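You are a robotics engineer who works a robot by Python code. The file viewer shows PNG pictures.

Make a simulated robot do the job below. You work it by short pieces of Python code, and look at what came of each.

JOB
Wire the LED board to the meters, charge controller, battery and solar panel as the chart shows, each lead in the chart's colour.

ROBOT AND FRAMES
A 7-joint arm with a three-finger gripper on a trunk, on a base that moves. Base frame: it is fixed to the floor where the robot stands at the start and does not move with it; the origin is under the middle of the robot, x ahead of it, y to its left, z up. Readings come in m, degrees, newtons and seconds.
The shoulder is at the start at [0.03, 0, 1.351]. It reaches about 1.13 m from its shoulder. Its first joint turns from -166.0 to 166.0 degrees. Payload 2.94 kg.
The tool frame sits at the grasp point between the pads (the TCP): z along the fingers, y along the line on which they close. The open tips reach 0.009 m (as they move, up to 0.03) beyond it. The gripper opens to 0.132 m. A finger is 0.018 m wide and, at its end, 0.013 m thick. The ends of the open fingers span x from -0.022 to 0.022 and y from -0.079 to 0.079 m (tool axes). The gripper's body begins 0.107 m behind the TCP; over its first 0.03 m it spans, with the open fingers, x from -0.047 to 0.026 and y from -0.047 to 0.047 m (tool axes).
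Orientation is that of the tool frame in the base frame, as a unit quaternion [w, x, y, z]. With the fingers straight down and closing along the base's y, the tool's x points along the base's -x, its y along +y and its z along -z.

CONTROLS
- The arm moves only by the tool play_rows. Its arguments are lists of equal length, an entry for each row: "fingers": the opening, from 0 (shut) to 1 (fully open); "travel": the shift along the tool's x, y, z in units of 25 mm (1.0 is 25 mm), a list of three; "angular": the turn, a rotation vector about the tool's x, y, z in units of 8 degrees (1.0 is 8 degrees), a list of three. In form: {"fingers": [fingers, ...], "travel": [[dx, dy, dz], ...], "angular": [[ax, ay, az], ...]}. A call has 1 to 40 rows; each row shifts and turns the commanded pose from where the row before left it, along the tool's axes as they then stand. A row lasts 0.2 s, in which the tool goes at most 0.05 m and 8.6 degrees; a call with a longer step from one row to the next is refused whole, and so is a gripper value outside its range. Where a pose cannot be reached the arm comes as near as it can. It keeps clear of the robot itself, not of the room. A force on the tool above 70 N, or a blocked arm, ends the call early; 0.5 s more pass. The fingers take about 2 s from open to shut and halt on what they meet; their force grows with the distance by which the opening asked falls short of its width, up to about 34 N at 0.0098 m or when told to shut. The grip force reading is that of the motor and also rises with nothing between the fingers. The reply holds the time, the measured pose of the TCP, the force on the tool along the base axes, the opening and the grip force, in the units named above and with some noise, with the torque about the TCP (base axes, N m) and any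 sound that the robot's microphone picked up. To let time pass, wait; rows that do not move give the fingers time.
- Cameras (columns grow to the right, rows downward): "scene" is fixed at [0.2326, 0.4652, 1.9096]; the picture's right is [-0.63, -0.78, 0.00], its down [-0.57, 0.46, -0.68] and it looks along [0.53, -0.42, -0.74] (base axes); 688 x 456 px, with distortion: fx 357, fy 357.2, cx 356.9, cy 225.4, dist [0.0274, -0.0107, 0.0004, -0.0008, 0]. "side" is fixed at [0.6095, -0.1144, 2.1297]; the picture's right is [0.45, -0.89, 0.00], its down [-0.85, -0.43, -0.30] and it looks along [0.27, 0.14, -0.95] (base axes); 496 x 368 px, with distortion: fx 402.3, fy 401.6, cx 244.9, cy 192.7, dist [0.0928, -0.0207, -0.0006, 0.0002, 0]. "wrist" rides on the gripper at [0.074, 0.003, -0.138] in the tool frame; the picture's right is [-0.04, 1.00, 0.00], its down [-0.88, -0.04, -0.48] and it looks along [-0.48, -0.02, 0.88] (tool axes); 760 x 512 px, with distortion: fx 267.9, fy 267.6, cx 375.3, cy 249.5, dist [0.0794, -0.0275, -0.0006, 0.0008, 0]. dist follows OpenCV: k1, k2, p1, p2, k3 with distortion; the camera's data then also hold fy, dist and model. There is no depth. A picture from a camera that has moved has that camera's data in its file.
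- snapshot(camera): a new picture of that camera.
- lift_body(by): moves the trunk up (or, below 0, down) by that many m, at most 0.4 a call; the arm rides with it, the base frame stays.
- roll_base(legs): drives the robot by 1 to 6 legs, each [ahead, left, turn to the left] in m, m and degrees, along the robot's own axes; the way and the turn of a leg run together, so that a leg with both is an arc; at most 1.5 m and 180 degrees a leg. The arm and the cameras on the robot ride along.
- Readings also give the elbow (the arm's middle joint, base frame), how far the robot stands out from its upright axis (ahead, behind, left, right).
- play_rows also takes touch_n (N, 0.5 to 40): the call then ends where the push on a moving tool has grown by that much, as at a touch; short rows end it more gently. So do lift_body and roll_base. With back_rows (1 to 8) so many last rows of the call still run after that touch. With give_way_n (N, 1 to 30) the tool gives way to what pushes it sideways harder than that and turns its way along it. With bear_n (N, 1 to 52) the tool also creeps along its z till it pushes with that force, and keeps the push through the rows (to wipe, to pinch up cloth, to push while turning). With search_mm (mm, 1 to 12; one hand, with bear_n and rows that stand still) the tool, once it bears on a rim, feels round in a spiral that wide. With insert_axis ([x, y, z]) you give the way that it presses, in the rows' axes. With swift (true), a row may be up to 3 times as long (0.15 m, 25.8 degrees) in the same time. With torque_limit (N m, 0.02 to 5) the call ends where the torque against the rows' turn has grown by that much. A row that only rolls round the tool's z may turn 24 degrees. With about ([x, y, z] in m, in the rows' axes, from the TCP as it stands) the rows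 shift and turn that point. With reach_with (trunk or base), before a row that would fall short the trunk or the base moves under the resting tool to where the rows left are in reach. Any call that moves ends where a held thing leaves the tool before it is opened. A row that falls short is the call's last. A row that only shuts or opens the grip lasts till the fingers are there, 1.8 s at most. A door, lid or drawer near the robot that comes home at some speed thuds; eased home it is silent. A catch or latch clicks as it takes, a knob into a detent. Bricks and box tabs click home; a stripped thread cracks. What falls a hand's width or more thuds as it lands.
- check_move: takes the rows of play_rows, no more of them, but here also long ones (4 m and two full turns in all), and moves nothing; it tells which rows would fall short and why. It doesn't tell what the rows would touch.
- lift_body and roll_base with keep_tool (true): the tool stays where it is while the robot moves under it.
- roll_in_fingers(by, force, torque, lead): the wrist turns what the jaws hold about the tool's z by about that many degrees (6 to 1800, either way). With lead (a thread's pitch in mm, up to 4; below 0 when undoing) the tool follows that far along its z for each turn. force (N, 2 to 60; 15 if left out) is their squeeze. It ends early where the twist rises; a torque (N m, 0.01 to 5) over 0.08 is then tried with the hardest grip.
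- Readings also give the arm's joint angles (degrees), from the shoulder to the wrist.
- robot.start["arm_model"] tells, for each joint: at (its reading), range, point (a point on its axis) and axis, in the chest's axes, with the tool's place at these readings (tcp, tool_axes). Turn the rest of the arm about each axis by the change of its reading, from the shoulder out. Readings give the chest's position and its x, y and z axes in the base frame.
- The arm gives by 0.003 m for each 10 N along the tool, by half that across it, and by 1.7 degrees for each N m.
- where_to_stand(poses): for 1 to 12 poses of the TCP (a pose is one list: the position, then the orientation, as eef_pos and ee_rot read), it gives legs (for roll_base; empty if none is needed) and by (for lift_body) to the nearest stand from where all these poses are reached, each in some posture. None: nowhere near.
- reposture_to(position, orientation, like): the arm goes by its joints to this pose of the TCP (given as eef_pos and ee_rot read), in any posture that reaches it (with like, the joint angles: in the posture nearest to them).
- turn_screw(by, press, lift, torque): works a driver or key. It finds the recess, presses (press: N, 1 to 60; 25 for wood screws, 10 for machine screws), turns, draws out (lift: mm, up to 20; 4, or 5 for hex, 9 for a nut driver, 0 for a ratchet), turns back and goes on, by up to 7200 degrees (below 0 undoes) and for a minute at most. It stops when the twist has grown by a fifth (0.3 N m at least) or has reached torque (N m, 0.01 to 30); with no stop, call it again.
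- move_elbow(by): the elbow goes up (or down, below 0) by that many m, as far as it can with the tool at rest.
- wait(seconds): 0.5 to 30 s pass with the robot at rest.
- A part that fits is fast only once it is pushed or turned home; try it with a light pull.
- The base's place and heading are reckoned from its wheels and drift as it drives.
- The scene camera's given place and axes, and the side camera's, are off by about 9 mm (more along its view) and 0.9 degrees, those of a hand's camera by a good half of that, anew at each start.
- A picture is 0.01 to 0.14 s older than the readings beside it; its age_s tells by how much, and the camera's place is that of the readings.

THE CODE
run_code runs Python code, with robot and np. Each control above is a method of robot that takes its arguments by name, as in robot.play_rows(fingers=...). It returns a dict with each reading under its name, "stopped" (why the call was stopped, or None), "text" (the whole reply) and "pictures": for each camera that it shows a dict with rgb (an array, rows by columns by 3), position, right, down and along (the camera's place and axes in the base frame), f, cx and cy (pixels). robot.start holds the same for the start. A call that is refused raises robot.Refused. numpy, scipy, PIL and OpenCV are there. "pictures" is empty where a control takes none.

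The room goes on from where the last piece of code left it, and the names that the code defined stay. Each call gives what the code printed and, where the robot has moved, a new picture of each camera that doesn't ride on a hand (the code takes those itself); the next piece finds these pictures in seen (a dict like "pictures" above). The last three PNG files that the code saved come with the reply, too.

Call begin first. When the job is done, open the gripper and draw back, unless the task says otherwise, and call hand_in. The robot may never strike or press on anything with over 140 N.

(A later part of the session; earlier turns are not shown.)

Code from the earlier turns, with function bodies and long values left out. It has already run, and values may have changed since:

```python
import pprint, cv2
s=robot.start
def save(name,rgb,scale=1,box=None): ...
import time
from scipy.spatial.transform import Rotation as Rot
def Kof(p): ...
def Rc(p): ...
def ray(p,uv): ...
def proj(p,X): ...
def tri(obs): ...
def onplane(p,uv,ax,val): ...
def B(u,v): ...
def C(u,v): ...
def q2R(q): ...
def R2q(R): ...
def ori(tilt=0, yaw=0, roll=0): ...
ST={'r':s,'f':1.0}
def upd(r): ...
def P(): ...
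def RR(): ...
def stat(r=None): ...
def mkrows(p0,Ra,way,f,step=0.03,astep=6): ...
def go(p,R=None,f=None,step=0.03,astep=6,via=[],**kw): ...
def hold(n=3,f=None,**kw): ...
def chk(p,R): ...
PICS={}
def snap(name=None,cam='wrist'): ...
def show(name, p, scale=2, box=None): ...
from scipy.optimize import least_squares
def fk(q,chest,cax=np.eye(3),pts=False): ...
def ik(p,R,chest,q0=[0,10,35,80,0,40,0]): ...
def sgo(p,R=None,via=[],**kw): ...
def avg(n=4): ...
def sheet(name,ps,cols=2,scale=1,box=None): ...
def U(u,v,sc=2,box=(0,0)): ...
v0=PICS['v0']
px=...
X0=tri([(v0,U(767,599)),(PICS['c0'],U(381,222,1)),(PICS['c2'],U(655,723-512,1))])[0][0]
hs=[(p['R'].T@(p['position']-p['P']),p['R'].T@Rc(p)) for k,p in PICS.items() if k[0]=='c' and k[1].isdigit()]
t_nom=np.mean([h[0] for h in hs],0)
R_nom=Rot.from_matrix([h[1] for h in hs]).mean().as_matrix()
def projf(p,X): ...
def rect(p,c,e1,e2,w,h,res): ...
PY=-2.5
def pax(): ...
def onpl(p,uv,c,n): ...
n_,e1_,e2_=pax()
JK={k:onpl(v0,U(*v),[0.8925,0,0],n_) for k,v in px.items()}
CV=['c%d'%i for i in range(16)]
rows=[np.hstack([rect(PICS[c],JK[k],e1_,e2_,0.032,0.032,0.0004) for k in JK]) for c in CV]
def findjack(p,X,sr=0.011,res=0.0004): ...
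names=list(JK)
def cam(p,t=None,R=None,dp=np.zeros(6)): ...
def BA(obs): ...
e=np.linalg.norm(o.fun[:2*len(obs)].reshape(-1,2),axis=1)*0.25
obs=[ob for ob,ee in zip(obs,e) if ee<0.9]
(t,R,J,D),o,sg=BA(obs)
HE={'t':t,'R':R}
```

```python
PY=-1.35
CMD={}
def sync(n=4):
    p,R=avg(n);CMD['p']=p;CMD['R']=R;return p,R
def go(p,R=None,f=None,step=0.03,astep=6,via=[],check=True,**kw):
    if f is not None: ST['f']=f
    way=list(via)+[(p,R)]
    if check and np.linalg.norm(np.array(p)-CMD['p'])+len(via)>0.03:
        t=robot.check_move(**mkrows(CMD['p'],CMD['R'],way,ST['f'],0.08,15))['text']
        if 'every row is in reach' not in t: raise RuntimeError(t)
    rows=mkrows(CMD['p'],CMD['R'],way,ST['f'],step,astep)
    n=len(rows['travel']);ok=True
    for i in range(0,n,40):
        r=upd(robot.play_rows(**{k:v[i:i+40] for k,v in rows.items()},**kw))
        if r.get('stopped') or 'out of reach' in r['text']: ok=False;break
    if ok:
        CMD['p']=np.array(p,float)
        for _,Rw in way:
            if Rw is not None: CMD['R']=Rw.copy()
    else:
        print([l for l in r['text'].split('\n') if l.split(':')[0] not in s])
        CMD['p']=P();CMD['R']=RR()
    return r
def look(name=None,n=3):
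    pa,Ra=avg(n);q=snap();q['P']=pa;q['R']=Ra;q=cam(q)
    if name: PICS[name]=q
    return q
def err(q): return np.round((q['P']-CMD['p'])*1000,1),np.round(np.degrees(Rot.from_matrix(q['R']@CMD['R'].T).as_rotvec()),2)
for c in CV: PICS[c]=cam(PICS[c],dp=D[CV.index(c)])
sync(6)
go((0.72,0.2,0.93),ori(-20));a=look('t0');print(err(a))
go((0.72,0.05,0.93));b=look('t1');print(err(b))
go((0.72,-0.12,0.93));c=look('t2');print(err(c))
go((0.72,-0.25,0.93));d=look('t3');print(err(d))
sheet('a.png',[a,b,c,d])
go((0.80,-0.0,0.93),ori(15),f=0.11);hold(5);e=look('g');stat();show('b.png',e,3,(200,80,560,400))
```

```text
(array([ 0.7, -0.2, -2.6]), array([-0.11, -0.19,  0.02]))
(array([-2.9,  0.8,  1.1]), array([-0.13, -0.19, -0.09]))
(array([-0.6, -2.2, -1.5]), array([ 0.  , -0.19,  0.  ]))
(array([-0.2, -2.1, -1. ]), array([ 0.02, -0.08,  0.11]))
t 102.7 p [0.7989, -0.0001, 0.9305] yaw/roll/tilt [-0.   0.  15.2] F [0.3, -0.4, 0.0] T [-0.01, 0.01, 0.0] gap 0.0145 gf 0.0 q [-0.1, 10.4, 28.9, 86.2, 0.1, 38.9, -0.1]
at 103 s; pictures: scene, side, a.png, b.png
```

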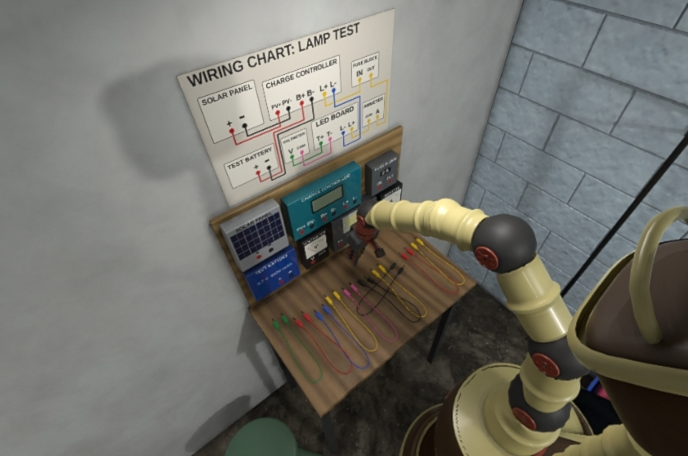

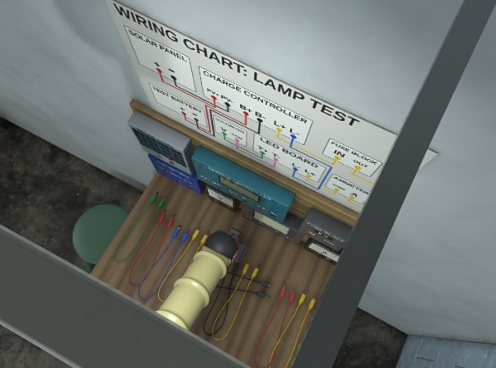

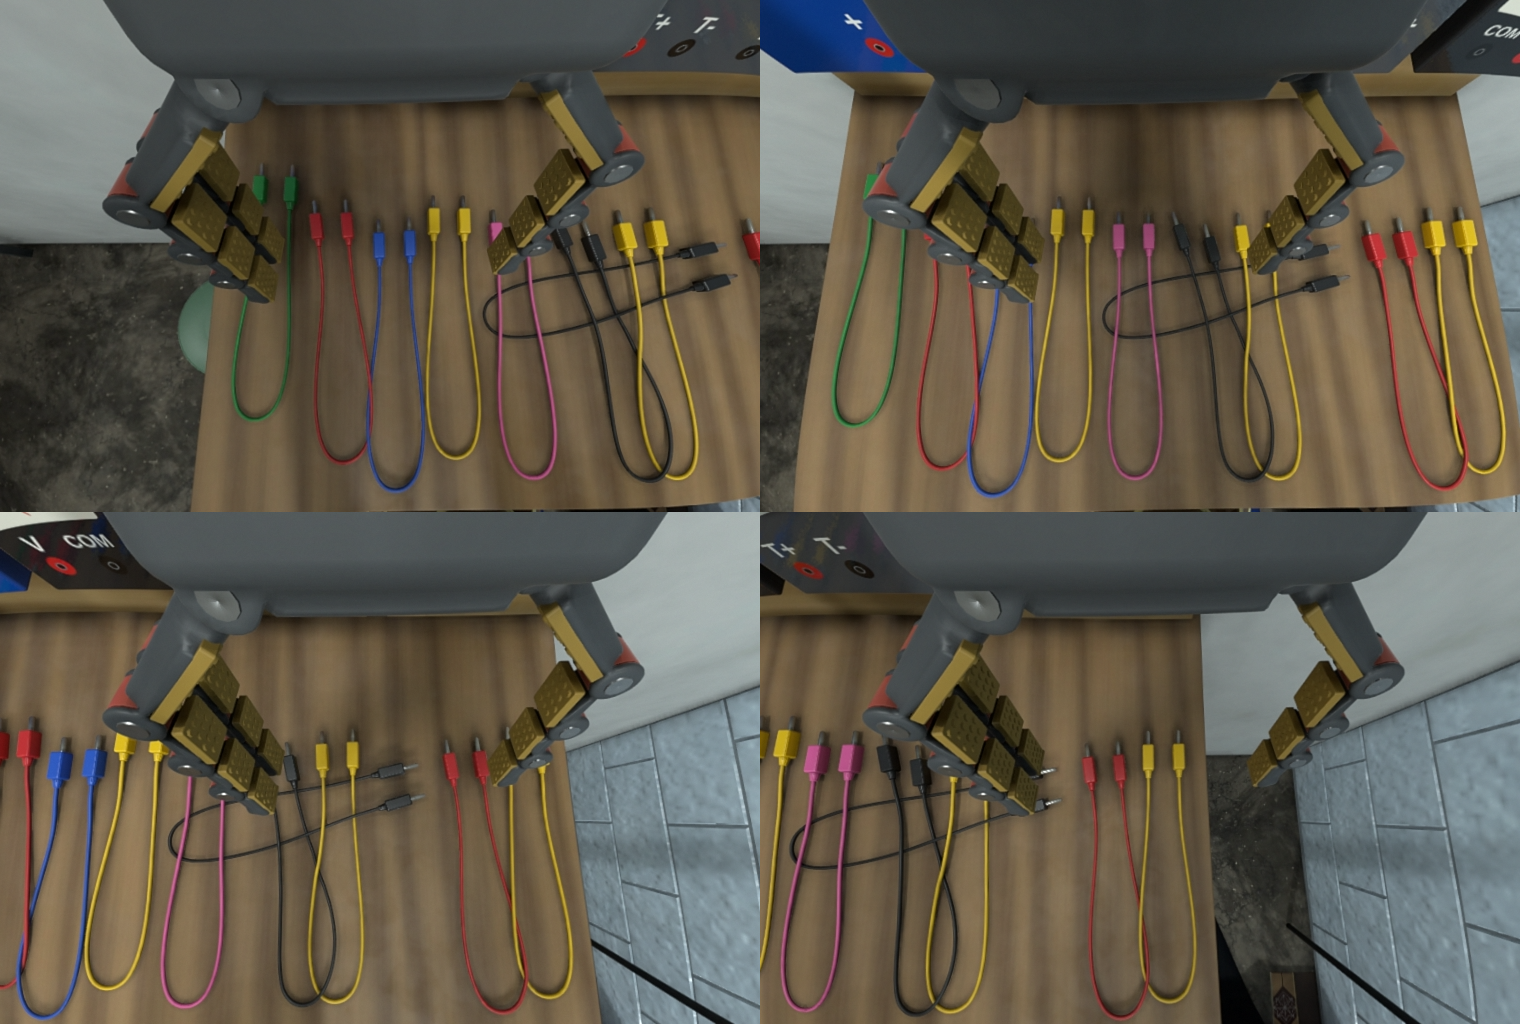

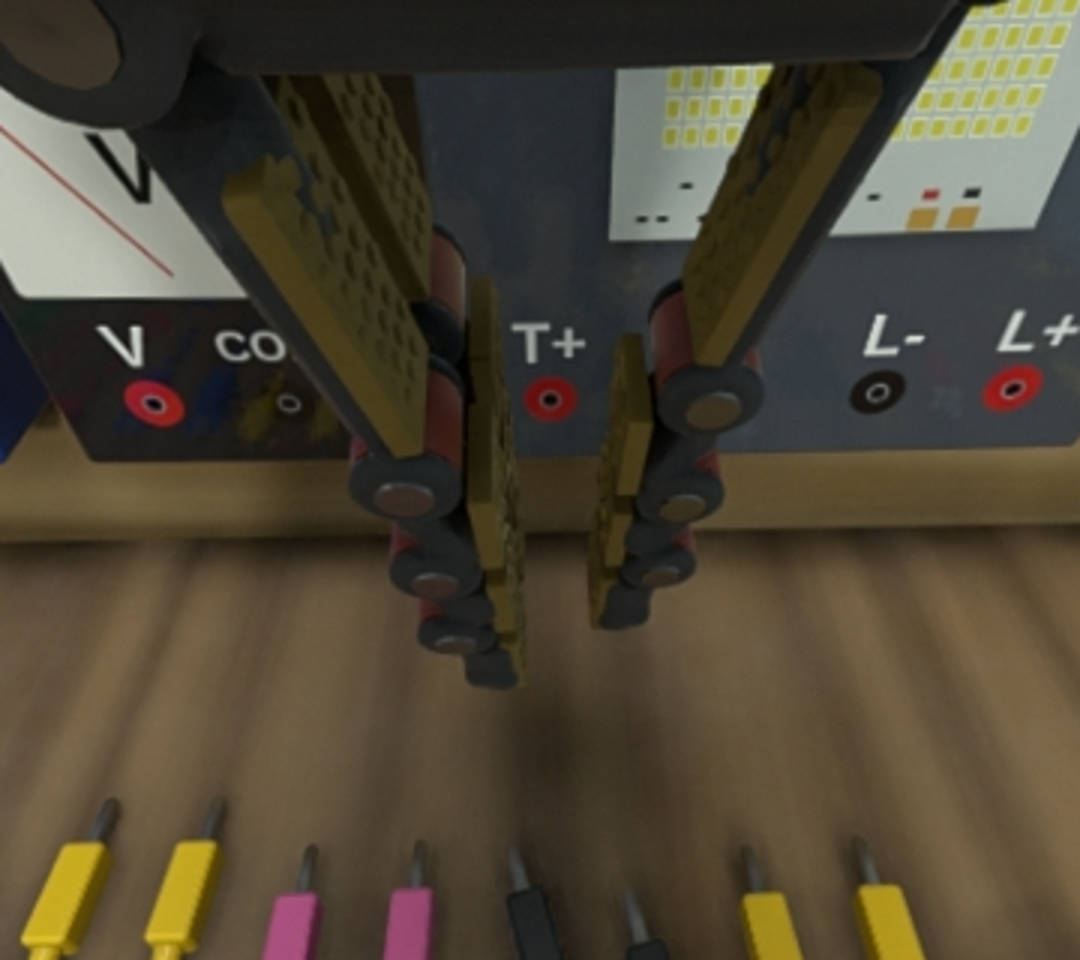

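```python
EX=np.array([0,-1.,0]);EY=np.array([-1.,0,0])
def top(p,c,w,h,res=0.0005): return rect(p,c,EX,EY,w,h,res)
for z in np.arange(0.785,0.82,0.0025):
    out=[]
    for (a,b,c) in [('c0','c1',(0.85,0.055)),('c8','c9',(0.85,-0.19)),('c1','c2',(0.85,0.19))]:
        A=top(PICS[a],(*c,z),0.05,0.04).astype(np.float32).mean(2);Bm=top(PICS[b],(*c,z),0.05,0.04).astype(np.float32).mean(2)
        f=lambda I:cv2.GaussianBlur(I,(0,0),2)-cv2.GaussianBlur(I,(0,0),10)
        out.append(np.corrcoef(f(A).ravel(),f(Bm).ravel())[0,1])
    print(round(z,4),np.round(out,2))
def gridtop(name,p,c,w,h,res=0.00025,marks=[]):
    im=top(p,c,w,h,res).copy()
    def pix(x,y): return (int(round((c[1]+w/2-y)/res)),int(round((c[0]+h/2-x)/res)))
    ov=im.copy()
    for y in np.arange(np.ceil((c[1]-w/2)*100),np.floor((c[1]+w/2)*100)+1)/100:
        u=pix(0,y)[0];cv2.line(ov,(u,0),(u,im.shape[0]),(255,255,255),1)
    for x in np.arange(np.ceil((c[0]-h/2)*100),np.floor((c[0]+h/2)*100)+1)/100:
        v=pix(x,0)[1];cv2.line(ov,(0,v),(im.shape[1],v),(255,255,255),1)
    im=cv2.addWeighted(im,0.85,ov,0.15,0)
    st=1 if res<0.0004 else 2 if res<0.0007 else 5
    for y in np.arange(np.ceil((c[1]-w/2)*100),np.floor((c[1]+w/2)*100)+1):
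        if y%st==0: cv2.putText(im,'%d'%y,(pix(0,y/100)[0]-8,12),0,0.4,(0,255,255),1)
    for x in np.arange(np.ceil((c[0]-h/2)*100),np.floor((c[0]+h/2)*100)+1):
        if x%st==0: cv2.putText(im,'%d'%x,(0,pix(x/100,0)[1]+4),0,0.4,(0,255,255),1)
    for m in marks: cv2.drawMarker(im,pix(m[0],m[1]),(0,255,0),0,10,1)
    if name: save(name,im)
    return im
show('a.png',PICS['c1'],5,(340,340,640,500))
show('b.png',PICS['c9'],5,(220,360,520,512))
show('c.png',PICS['c8'],5,(40,360,340,512))
```

```text
0.785 [ 0.1  -0.09  0.16]
0.7875 [0.18 0.07 0.28]
0.79 [0.3  0.24 0.41]
0.7925 [0.45 0.43 0.55]
0.795 [0.63 0.64 0.71]
0.7975 [0.79 0.83 0.86]
0.8 [0.86 0.93 0.92]
0.8025 [0.79 0.88 0.88]
0.805 [0.63 0.72 0.74]
0.8075 [0.47 0.5  0.56]
0.81 [0.37 0.28 0.37]
0.8125 [0.29 0.09 0.18]
0.815 [ 0.2  -0.09  0.01]
0.8175 [ 0.09 -0.23 -0.11]
at 103 s; pictures: a.png, b.png, c.png
```

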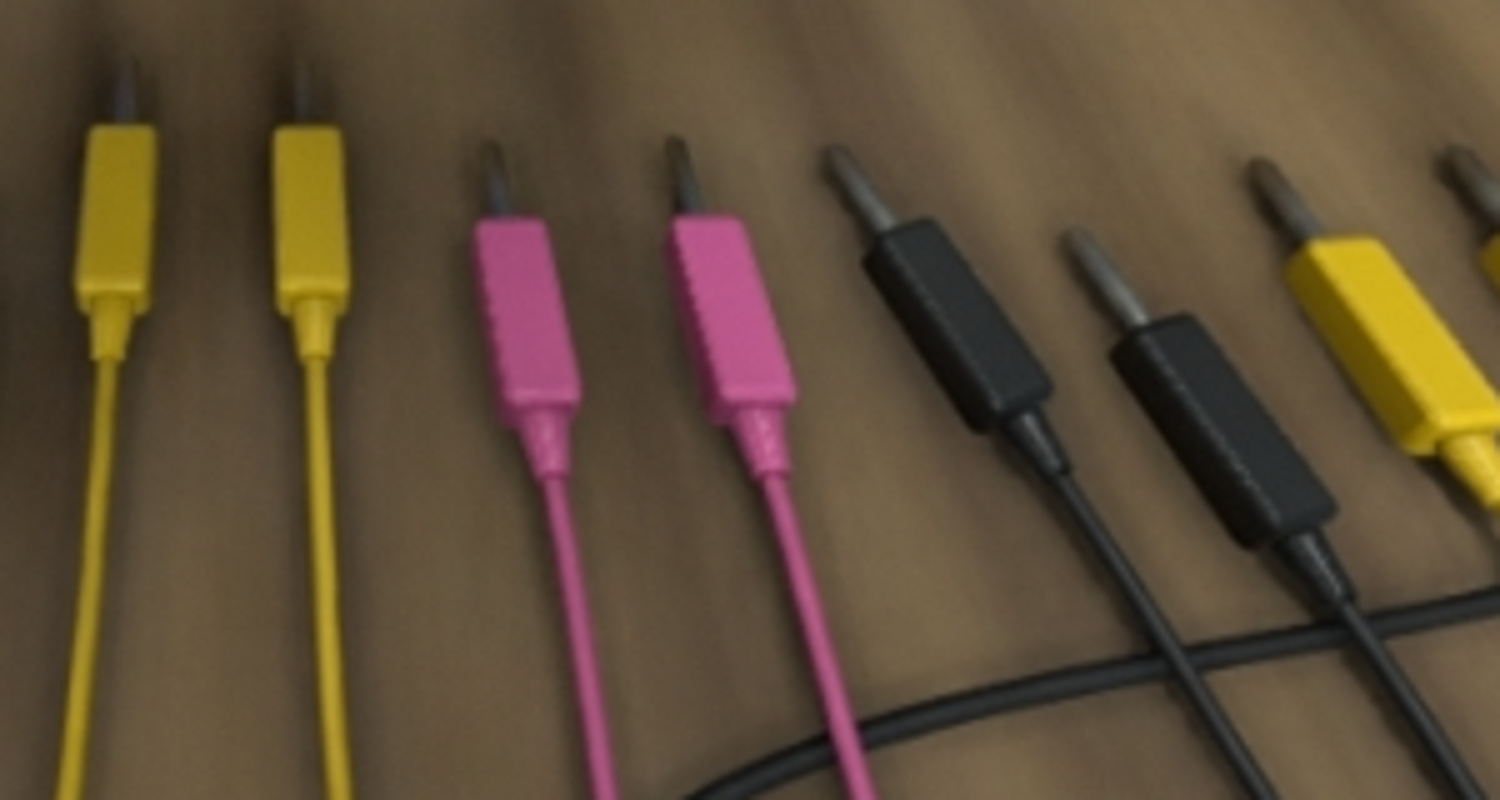

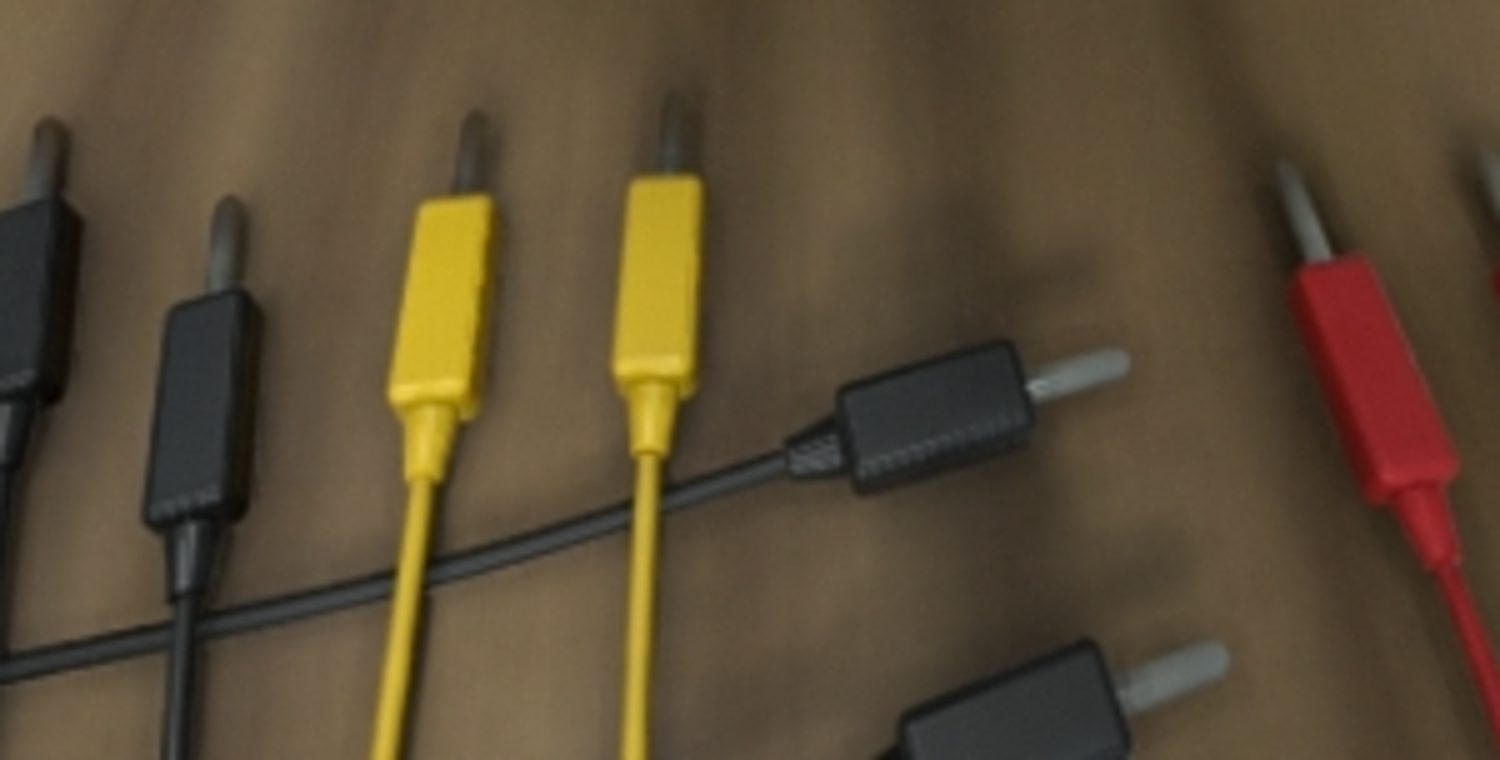

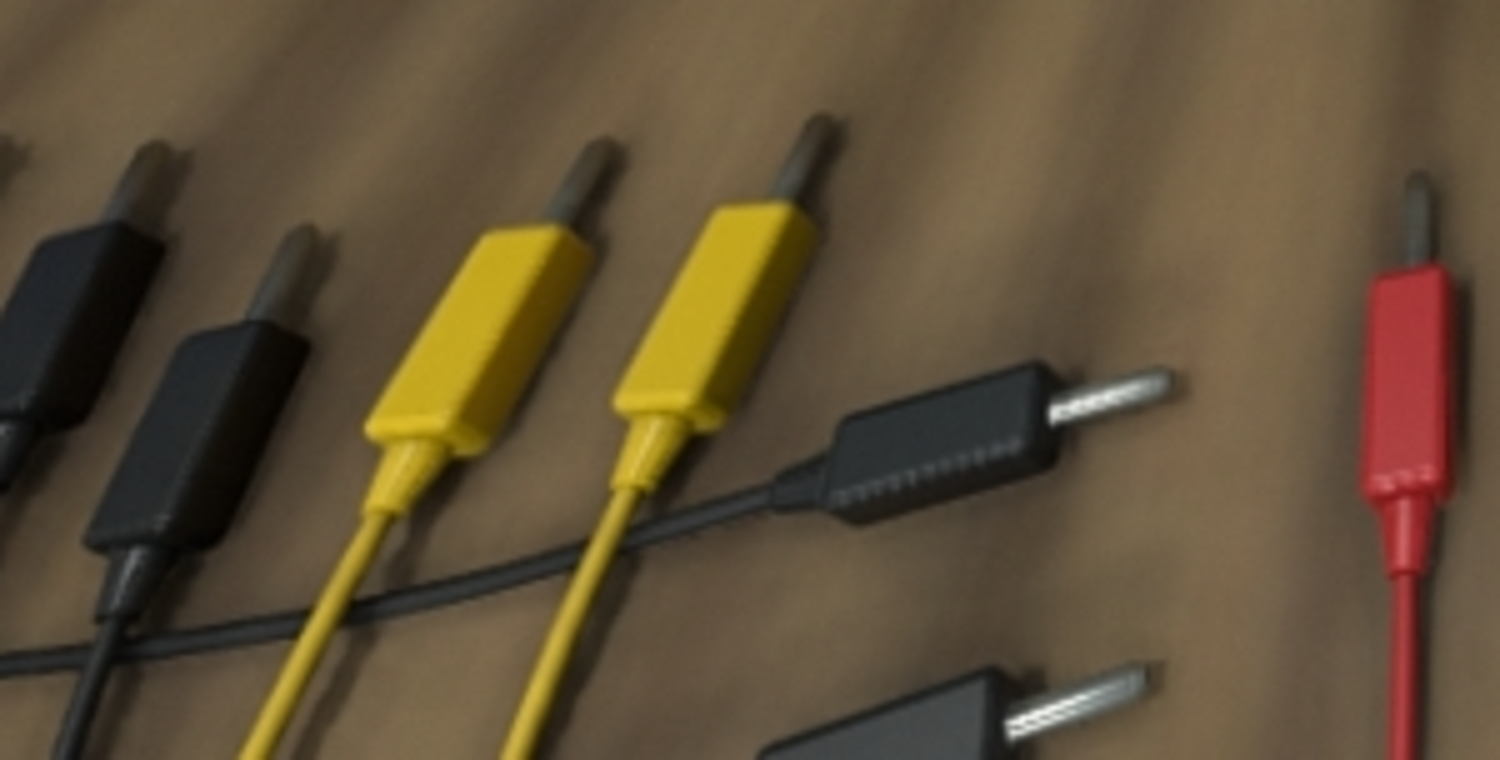

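```python
b9=lambda u,v:(PICS['c9'],U(u,v,5,(220,360)));b8=lambda u,v:(PICS['c8'],U(u,v,5,(40,360)))
for n,a,b in [('FL top',(630,177),(712,205)),('FR top',(700,175),(790,203)),('RL top',(613,368),(614,404)),('RR top',(695,365),(697,405)),('tip',(675,90),(826,114)),('boot end',(648,454),(629,488)),('blk tip',(1130,361),(1172,377)),('blk boot',(787,461),(772,497))]:
    print(n,tri([b9(*a),b8(*b)]))
print(onplane(*b8(720,432),2,0.8),onplane(*b8(815,235),2,0.8))
g=PICS['g']
def tcam(): 
    return cam({**g,'P':np.zeros(3),'R':np.eye(3)})
tc=tcam()
for n,uv,x in [('2f near corner',(520,688),0.022),('thumb near corner',(594,630),0.009)]:
    print(n,onplane(tc,U(*uv,3,(200,80)),0,x))
gridtop('a.png',PICS['c2'],(0.77,0.26,0.81),0.24,0.14,0.0002)
```

```text
FL top (array([ 0.7721, -0.084 ,  0.8127]), array([0., 0.]))
FR top (array([ 0.7721, -0.0952,  0.8117]), array([0.0001, 0.0001]))
RL top (array([ 0.7464, -0.0832,  0.8108]), array([0.0001, 0.0001]))
RR top (array([ 0.7456, -0.0953,  0.8114]), array([0.0004, 0.0004]))
tip (array([ 0.7892, -0.0898,  0.805 ]), array([0.0001, 0.0001]))
boot end (array([ 0.7369, -0.0887,  0.8071]), array([0.0001, 0.0001]))
blk tip (array([ 0.7454, -0.1597,  0.8075]), array([0.0002, 0.0002]))
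blk boot (array([ 0.7351, -0.1084,  0.8066]), array([0.0002, 0.0002]))
[ 0.7451 -0.0933  0.8   ] [ 0.7718 -0.0941  0.8   ]
2f near corner [0.022  0.0097 0.0295]
thumb near corner [ 0.009  -0.0077  0.0289]
at 103 s; pictures: a.png
```

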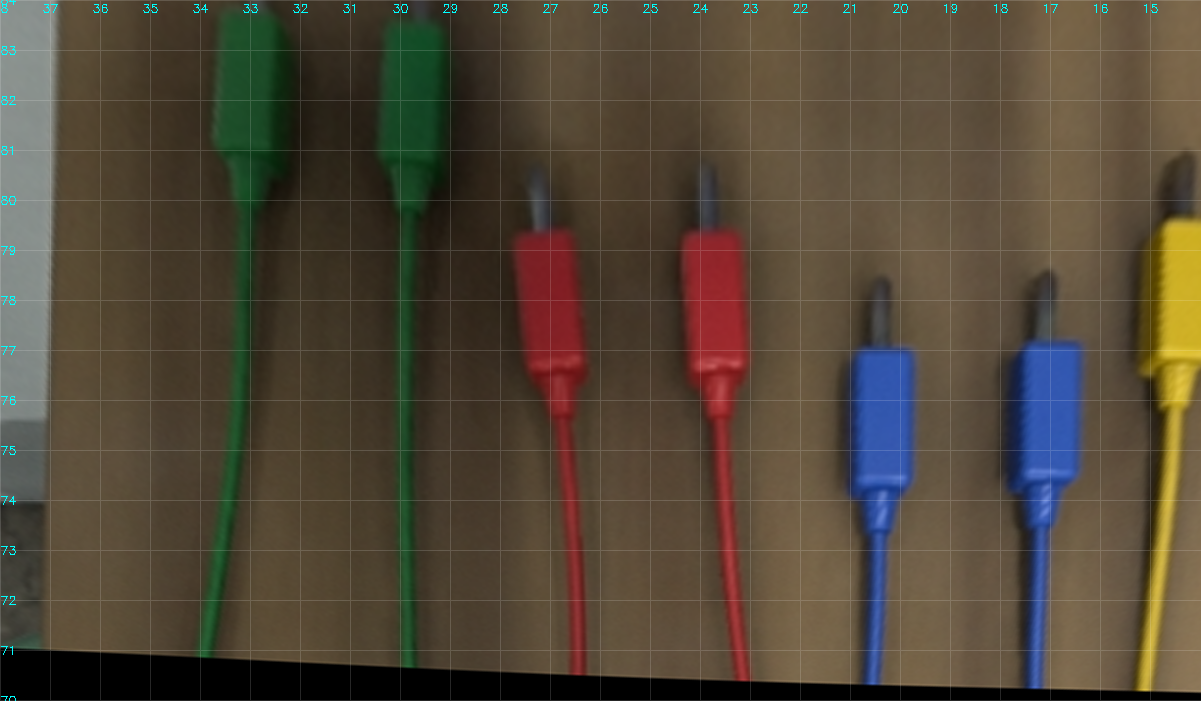

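```python
from scipy.spatial import ConvexHull
# plug frame: origin body centre, x toward the pin
BOX=np.array([[sx*(0.013-a),sy*(0.006-b),sz*(0.006-c)] for sx in(-1,1) for sy in(-1,1) for sz in(-1,1) for a,b,c in[(0,.0007,.0007),(.0007,0,.0007),(.0007,.0007,0)]])
th=np.arange(10)*2*np.pi/10
def ring(x,r): return np.c_[np.full(10,x),r*np.cos(th),r*np.sin(th)]
BOOT=np.r_[ring(-0.013,0.004),ring(-0.022,0.0026)]
CAB=np.r_[ring(-0.022,0.0016),ring(-0.034,0.0016)]
PIN=np.r_[ring(0.013,0.002),ring(0.029,0.002),ring(0.0305,0.0012),[[0.031,0,0]]]
def sdist(p,pts,G):
    uv=projf(p,pts);eq=ConvexHull(uv).equations;return (G@eq[:,:2].T+eq[:,2]).max(-1)
def PR(yaw,pitch=0,roll=0): return Rot.from_euler('ZYX',[yaw,-pitch,roll],degrees=True).as_matrix()
def feat(rgb,col):
    f=rgb.astype(np.float32);r,g,b=f[...,0],f[...,1],f[...,2];S=r+g+b+20
    return {'green':(g-r)/S,'red':(r-1.5*g)/S,'blue':(b-r)/S,'yellow':(g+0.5*r-2.5*b)/S,'pink':(r+b-2.2*g)/S,'black':(b-r)/S-0.12*np.log(S)}[col]
def fitplug(ps,col,x,y,yaw,z=0.806,pitch=0,roll=0,free='xyw',masks=None,rounds=3):
    v=dict(x=x*1000,y=y*1000,z=z*1000,w=yaw,p=pitch,r=roll)
    def pose(v): return np.array([v['x'],v['y'],v['z']])/1000,PR(v['w'],v['p'],v['r'])
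    for it in range(rounds):
        c,R=pose(v);dat=[]
        for i,p in enumerate(ps):
            uv=projf(p,np.r_[BOX,BOOT]@R.T+c);m=[9,6,4,4,4][it]
            u0,v0_=np.maximum(uv.min(0)-m,0).astype(int);u1,v1=np.minimum(uv.max(0)+m,[759,511]).astype(int)
            G=np.stack(np.meshgrid(np.arange(u0,u1+1),np.arange(v0_,v1+1)),-1).reshape(-1,2)
            d=np.minimum(sdist(p,BOX@R.T+c,G),sdist(p,BOOT@R.T+c,G));keep=d<m
            if masks is not None: keep&=masks[i][G[:,1],G[:,0]]
            G=G[keep];d=d[keep];F=feat(p['rgb'],col)[G[:,1],G[:,0]]
            fg=np.percentile(F[d<-1.5],60);bg=np.percentile(F[d>1.5],45)
            dat.append((p,G,np.clip((F-bg)/(fg-bg),0,1)))
        def res(xx):
            vv={**v,**dict(zip(free,xx))};c,R=pose(vv);out=[]
            for p,G,F in dat:
                d=np.min([sdist(p,S_@R.T+c,G) for S_ in (BOX,BOOT,CAB)],0)
                out.append(1/(1+np.exp(np.clip((d-xx[-1])/[1.5,0.7,0.5,.5,.5][it],-30,30)))-F)
            return np.r_[np.concatenate(out),xx[-1]*3]
        o=least_squares(res,[v[k] for k in free]+[0.0],diff_step=None,loss='soft_l1',f_scale=0.3,max_nfev=25)
        v.update(dict(zip(free,o.x)))
    c,R=pose(v)
    return dict(c=c,R=R,yaw=v['w'],pitch=v['p'],roll=v['r'],rms=float(np.sqrt(np.mean(o.fun**2))),grow=o.x[-1],col=col)
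def pr(f): print(f['col'],f['c'],'yaw %.1f pitch %.1f roll %.1f rms %.2f grow %.2f'%(f['yaw'],f['pitch'],f['roll'],f['rms'],f['grow']))
def crop(p,X,hw=50,hh=None,sc=4,plugs=[],marks=[]):
    hh=hh or hw
    c=projf(p,np.array(X,float));u0,v0_=int(c[0])-hw,int(c[1])-hh
    M=np.array([[sc,0,-u0*sc+(sc-1)/2],[0,sc,-v0_*sc+(sc-1)/2]],float)
    im=cv2.warpAffine(np.ascontiguousarray(p['rgb']).astype(np.uint8),M,(2*hw*sc,2*hh*sc),flags=cv2.INTER_CUBIC)
    T=lambda uv:uv@M[:,:2].T+M[:,2]
    for f in plugs:
        for S_ in (BOX,BOOT,PIN):
            uv=T(projf(p,S_@f['R'].T+f['c']));cv2.polylines(im,[(uv[ConvexHull(uv).vertices]*16).astype(np.int32)],True,(0,255,255),1,cv2.LINE_AA,4)
    for m in marks:
        uv=T(projf(p,np.array(m,float)));cv2.drawMarker(im,(int(round(uv[0])),int(round(uv[1]))),(0,255,0),0,9,1)
    return im[::-1,::-1]
ims=[]
for col,x,y,yaw,vs in [('pink',0.762,0.07,0,['c0','c1','t1']),('pink',0.762,0.038,0,['c0','c1','t1']),('yellow',0.759,-0.089,0,['c0','c9','t2']),('black',0.739,-0.13,-78,['c9','c8','t2']),('green',0.82,0.298,0,['c1','c2','t0']),('blue',0.755,0.203,0,['c1','c2','t0'])]:
    t0=time.time();f=fitplug([PICS[k] for k in vs],col,x,y,yaw,free='xywz');pr(f)
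    ims.append(crop(PICS[vs[1]],f['c'],50,plugs=[f]))
print(time.time()-t0)
save('a.png',np.vstack([np.hstack(ims[:3]),np.hstack(ims[3:])]))
A=[]
for i in range(12):
    r=upd(robot.wait(seconds=0.5));A.append(np.r_[P()*1000,r['ft_force']])
print(np.mean(A,0),np.std(A,0));print([robot.snapshot(camera='wrist')['pictures']['wrist']['position'] for i in range(3)])
```

```text
pink [0.763  0.0765 0.8069] yaw -0.9 pitch 0.0 roll 0.0 rms 0.09 grow 0.22
pink [0.7627 0.0441 0.8066] yaw -1.2 pitch 0.0 roll 0.0 rms 0.10 grow 0.29
yellow [ 0.7587 -0.0893  0.8064] yaw -1.3 pitch 0.0 roll 0.0 rms 0.14 grow 0.55
black [ 0.7397 -0.1307  0.8073] yaw -78.2 pitch 0.0 roll 0.0 rms 0.16 grow -0.26
green [0.8213 0.2978 0.8058] yaw -3.4 pitch 0.0 roll 0.0 rms 0.10 grow -0.29
blue [0.7565 0.2033 0.8062] yaw -0.7 pitch 0.0 roll 0.0 rms 0.11 grow -0.02
0.9351933002471924
[798.9     -0.1    930.5417   0.025   -0.175   -0.1083] [0.     0.     0.0493 0.7247 0.5433 0.4924]
[array([0.6919, 0.0034, 1.0446]), array([0.6919, 0.0034, 1.0446]), array([0.6919, 0.0034, 1.0446])]
at 109 s; pictures: scene, side, a.png
```

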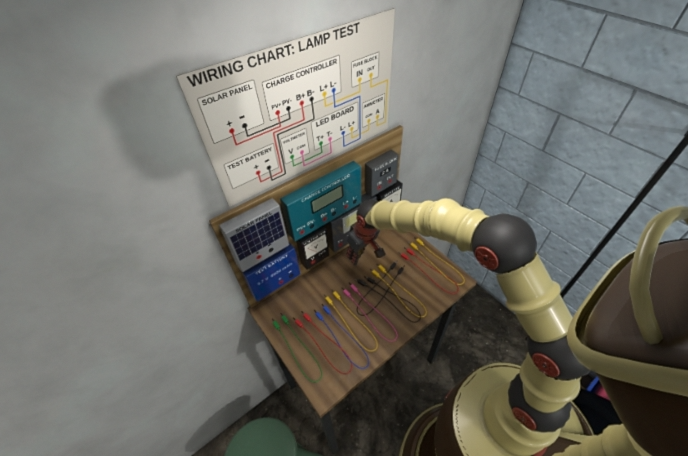

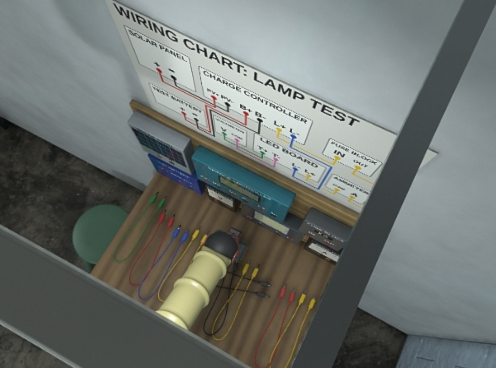

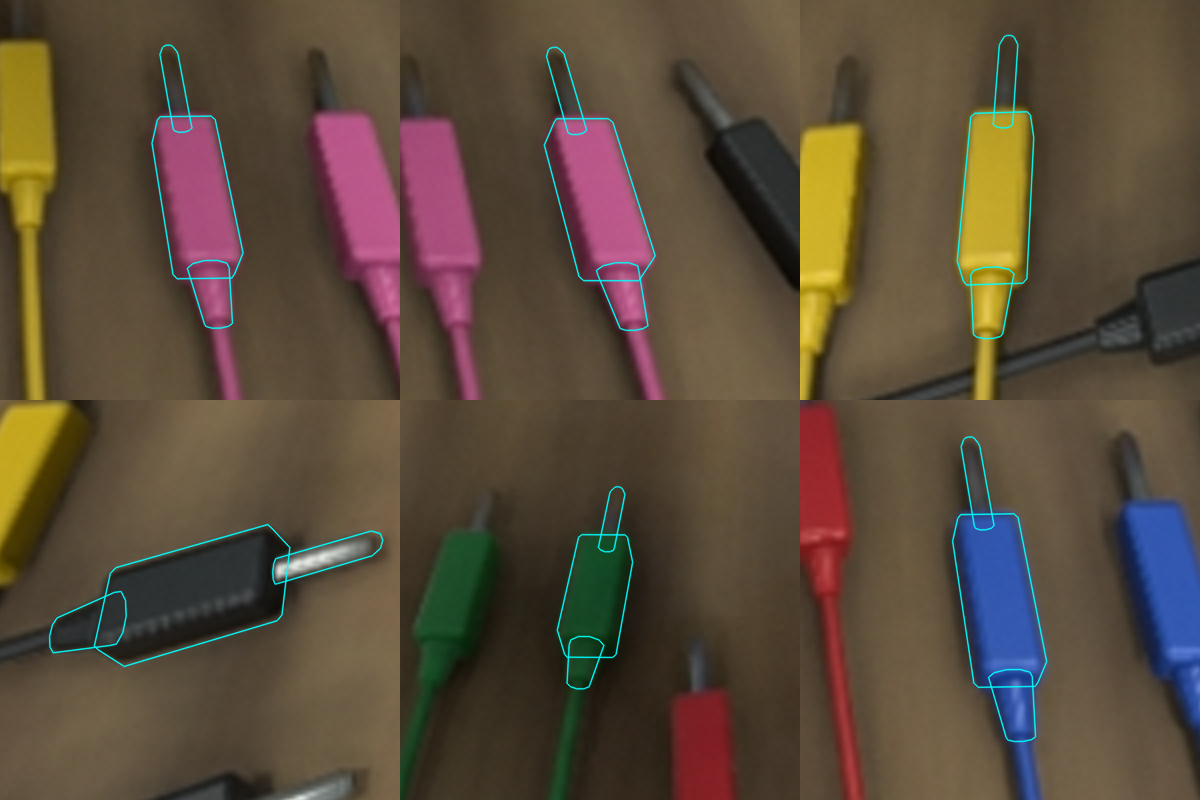

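```python
for i,c in enumerate(CV):
    p=PICS[c]; dcam=p['R']@(hs[i][0]-t_nom); dr=Rot.from_matrix(p['R']@hs[i][1]@R_nom.T@p['R'].T).as_rotvec()
    dba=p['position']-(p['P']+p['R']@HE['t'])
    print(np.round(dcam*1000,1),np.round(dba*1000,1),np.round(np.degrees(dr),2),np.round(np.degrees(D[i,3:]),2))
```

```text
[-1.6  0.8 -0.7] [-0.4 -0.2  0.3] [ 0.   -0.08  0.1 ] [ 0.01 -0.01  0.14]
[ 0.6 -0.2 -0.3] [ 0.3 -0.   0.1] [-0.04 -0.15  0.15] [ 0.   -0.02  0.13]
[ 0.2 -2.   0.3] [ 0.3 -0.8 -0. ] [ 0.12 -0.03  0.07] [ 0.03 -0.01  0.01]
[-0.6  1.  -0.5] [-0.5  0.3 -0.3] [ 0.   -0.08 -0.02] [ 0.02 -0.01 -0.06]
[-0.   1.1  0.1] [0.  0.3 0.2] [-0.02  0.04  0.12] [0.05 0.02 0.14]
[ 0.8 -0.1  1.3] [0.1 0.  0.4] [ 0.03  0.14 -0.07] [ 0.    0.03 -0.09]
[1.1 0.6 0.1] [0.6 0.5 0.1] [ 0.08  0.15 -0.09] [ 0.07 -0.01 -0.07]
[ 0.7 -1.8  0. ] [-0.1 -0.1 -0.3] [-0.05  0.12 -0.06] [-0.03  0.09 -0.11]
[-0.2 -0.2 -0.3] [0.3 0.5 0. ] [-0.06 -0.1  -0.16] [-0.04 -0.01 -0.02]
[-1.1  0.8  0.3] [-0.3 -0.2  0.4] [0.01 0.06 0.14] [-0.04 -0.02  0.05]
[-1.   0.9 -0.6] [-0.7 -0.4 -0.1] [ 0.09 -0.07 -0.06] [ 0.07 -0.03 -0.04]
[ 0.  -0.2  1.3] [-0.1  0.2 -0.4] [0.07 0.11 0.07] [0.05 0.06 0.09]
[ 0.3  0.1 -0.4] [ 0.4  0.4 -0.1] [-0.03  0.09 -0.09] [-0.02  0.04 -0.08]
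[ 0.7 -1.2 -0.4] [ 0.3 -0.3  0.1] [-0.03 -0.14  0.08] [-0.04 -0.03  0.09]
[-0.3  0.5  0.4] [ 0.1 -0.6 -0.4] [0.02 0.1  0.01] [ 0.    0.03 -0.02]
[-0.3 -0.6 -0.1] [-0.5 -0.1 -0.1] [-0.05 -0.08 -0.12] [-0.07 -0.03 -0.04]
at 109 s; pictures: none, as the robot has not moved
```

```python
def look(name=None,settle=0.5):
    upd(robot.wait(seconds=settle));q=snap()
    R2=Rc(q)@R_nom.T;P2=q['position']-R2@t_nom
    q['Pr']=q['P'];q['Rr']=q['R']
    Rm=Rot.from_matrix([q['R'],R2]).mean(weights=[2,1]).as_matrix()
    q['P']=(2*q['P']+(q['position']-Rm@t_nom))/3;q['R']=Rm;q=cam(q);q['gap']=ST['r']['finger_gap']
    if name: PICS[name]=q
    return q
TIP=np.array([0,0,0.030])
def grasp_pose(f,tilt=12.5,off=0.0095,h=0.0005):
    R=ori(tilt,f['yaw']);a=PR(f['yaw'])[:,0]
    tc_=np.array([f['c'][0],f['c'][1],0.8+h+0.022*abs(np.sin(np.radians(tilt)))])-a*off
    return tc_-R@TIP,R
def G(w): return w/0.1321
pk=fitplug([PICS[k] for k in ['c0','c1','t1']],'pink',0.7627,0.044,-1)
gp,gR=grasp_pose(pk)
go(gp+[0,0,0.06],gR,f=G(0.022));go(gp+[0,0,0.022],step=0.01);q=look('h');print(err(q));stat()
save('a.png',crop(q,pk['c'],110,90,5,plugs=[pk]))
```

```text
(array([-0.3,  0.6, -0. ]), array([-0.13, -0.27,  0.16]))
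t 111.6 p [0.7468, 0.0451, 0.8569] yaw/roll/tilt [-1.1 -0.1 12.7] F [0.4, -0.2, -0.5] T [0.0, 0.04, -0.02] gap 0.0216 gf 0.0 q [-5.0, 9.0, 34.2, 92.7, -2.7, 31.2, 8.0]
at 112 s; pictures: scene, side, a.png
```

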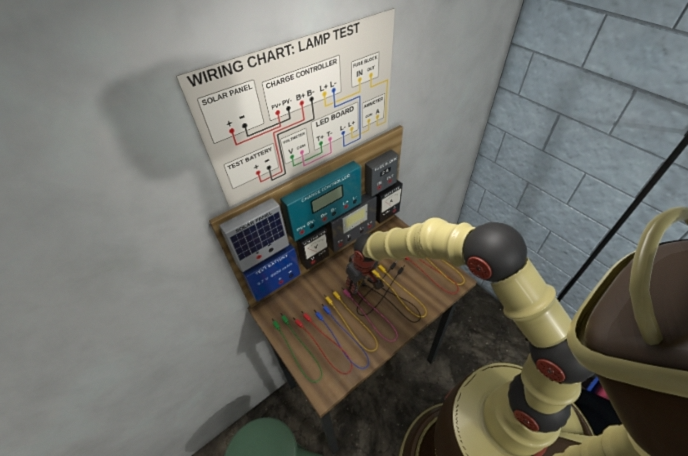

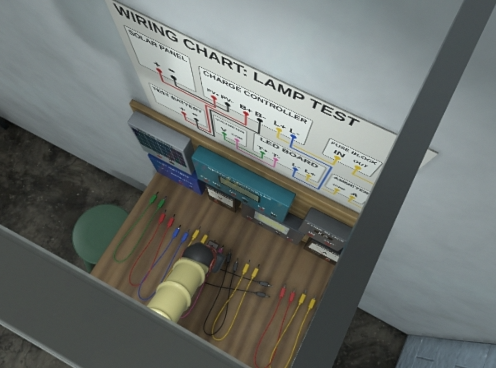

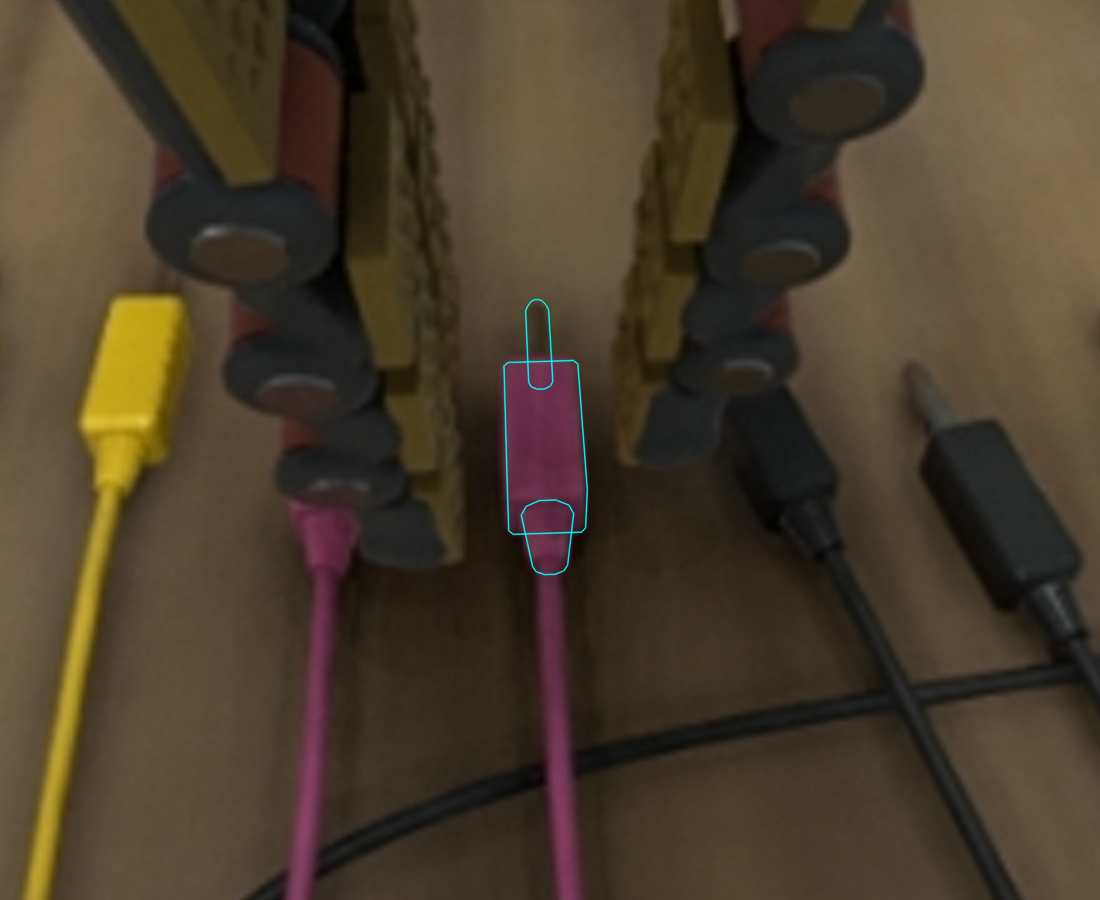

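```python
def extra(r): return [l for l in r['text'].split('\n') if l.split(':')[0] not in s]
go(gp+[0,0,0.004],step=0.005,touch_n=3);stat()
r=go(gp+[0,0,-0.005],step=0.001,touch_n=2.5);stat();print(gp,extra(r))
r=upd(robot.wait(seconds=1));stat()
q=look('h2');f=fitplug([q],'pink',*pk['c'][:2],pk['yaw']);pr(f);pr(pk)
save('a.png',crop(q,pk['c'],70,60,5,plugs=[f]))
```

```text
t 112.8 p [0.7471, 0.0445, 0.8381] yaw/roll/tilt [-1.1 -0.1 12.7] F [-1.4, -0.1, 0.2] T [0.0, 0.01, -0.02] gap 0.0216 gf 0.0 q [-5.0, 10.2, 35.1, 92.4, -2.8, 29.3, 8.2]
STOPPED: stopped in row 9: the force on the tool changed by as much as was asked; the commanded pose now lies on the row's line, as far along as the tool got
["joints allow a turn about the tool's z of: [160.0, -180.0]", "stopped in row 9: the force on the tool changed by as much as was asked; the commanded pose now lies on the row's line, as far along as the tool got"]
t 115.2 p [0.7478, 0.0439, 0.8332] yaw/roll/tilt [-1.1 -0.1 12.7] F [-0.6, -0.7, 0.4] T [0.0, -0.02, 0.02] gap 0.0216 gf 0.0 q [-5.0, 10.7, 35.3, 92.3, -2.8, 28.8, 8.1]
[0.7469 0.0444 0.8346] ["joints allow a turn about the tool's z of: [160.0, -180.0]", "stopped in row 9: the force on the tool changed by as much as was asked; the commanded pose now lies on the row's line, as far along as the tool got"]
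t 116.2 p [0.7468, 0.0443, 0.834] yaw/roll/tilt [-1.1 -0.1 12.7] F [-0.5, -0.7, -0.8] T [0.02, 0.01, -0.01] gap 0.0216 gf 0.0 q [-5.0, 10.5, 35.3, 92.4, -2.8, 28.8, 8.2]
pink [0.7614 0.0442 0.806 ] yaw -1.6 pitch 0.0 roll 0.0 rms 0.14 grow 0.69
pink [0.7629 0.0441 0.806 ] yaw -1.2 pitch 0.0 roll 0.0 rms 0.10 grow 0.33
at 117 s; pictures: scene, side, a.png
```

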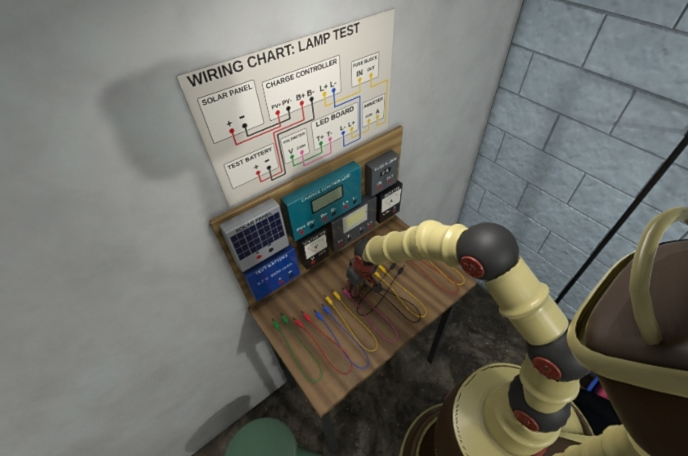

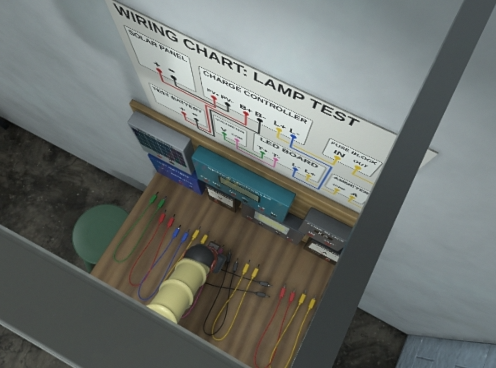

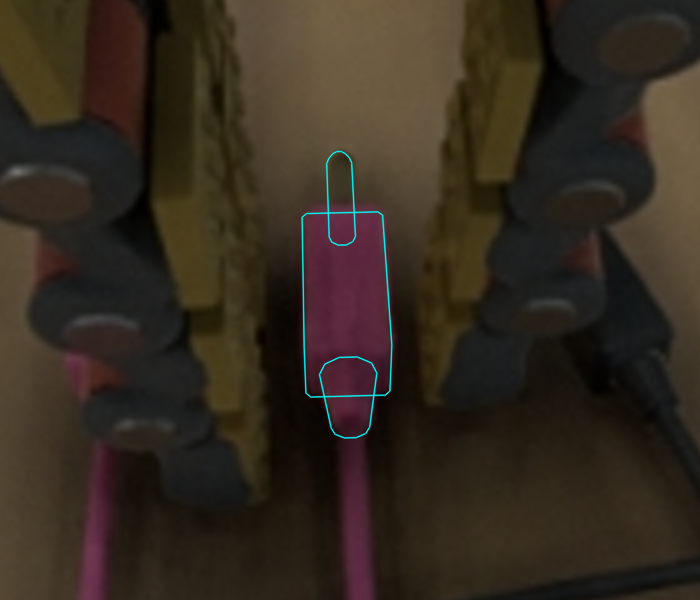

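```python
def extra(r): return [l for l in r['text'].split('\n') if l.split(':')[0] not in s and not l.startswith('joints allow')]
CMD['p']=q['P'].copy();CMD['R']=gR
go(CMD['p']+[0,0,0.0005])
hold(1,f=G(0.007));hold(2);stat();qa=look('g1')
hold(1,f=0);hold(2);stat();qb=look('g2')
go(CMD['p']+[0,0,0.03],step=0.005);stat();qc=look('g3')
def inhand(f,q): return dict(f,c=q['R'].T@(f['c']-q['P']),R=q['R'].T@f['R'])
def toworld(h,q): return dict(h,c=q['R']@h['c']+q['P'],R=q['R']@h['R'])
fb=fitplug([qb],'pink',*pk['c'][:2],pk['yaw']);pr(fb);H=inhand(fb,qb);print(H['c'])
save('a.png',np.hstack([crop(x,toworld(H,x)['c'],45,60,5,plugs=[toworld(H,x)]) for x in (qa,qb,qc)]))
```

```text
t 118.5 p [0.7471, 0.0444, 0.8343] yaw/roll/tilt [-1.1 -0.2 12.7] F [0.0, 0.7, 0.3] T [0.01, 0.01, 0.01] gap 0.0118 gf 14.3 q [-5.0, 10.6, 35.3, 92.3, -2.9, 28.9, 8.3]
t 120.3 p [0.7477, 0.0439, 0.8337] yaw/roll/tilt [-1.1  0.1 13.1] F [0.7, 0.2, -0.6] T [-0.01, -0.03, -0.03] gap 0.0118 gf 33.1 q [-4.9, 10.5, 35.3, 92.4, -2.3, 28.6, 7.7]
t 122.6 p [0.7463, 0.0443, 0.8655] yaw/roll/tilt [-1.1  0.1 13.1] F [0.1, 0.8, 0.4] T [-0.02, -0.03, -0.02] gap 0.0118 gf 33.3 q [-4.9, 8.4, 33.8, 92.8, -2.1, 31.8, 7.4]
pink [0.7629 0.0447 0.806 ] yaw -1.4 pitch 0.0 roll 0.0 rms 0.15 grow 0.15
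[-0.0085  0.0007  0.0304]
at 123 s; pictures: scene, side, a.png
```

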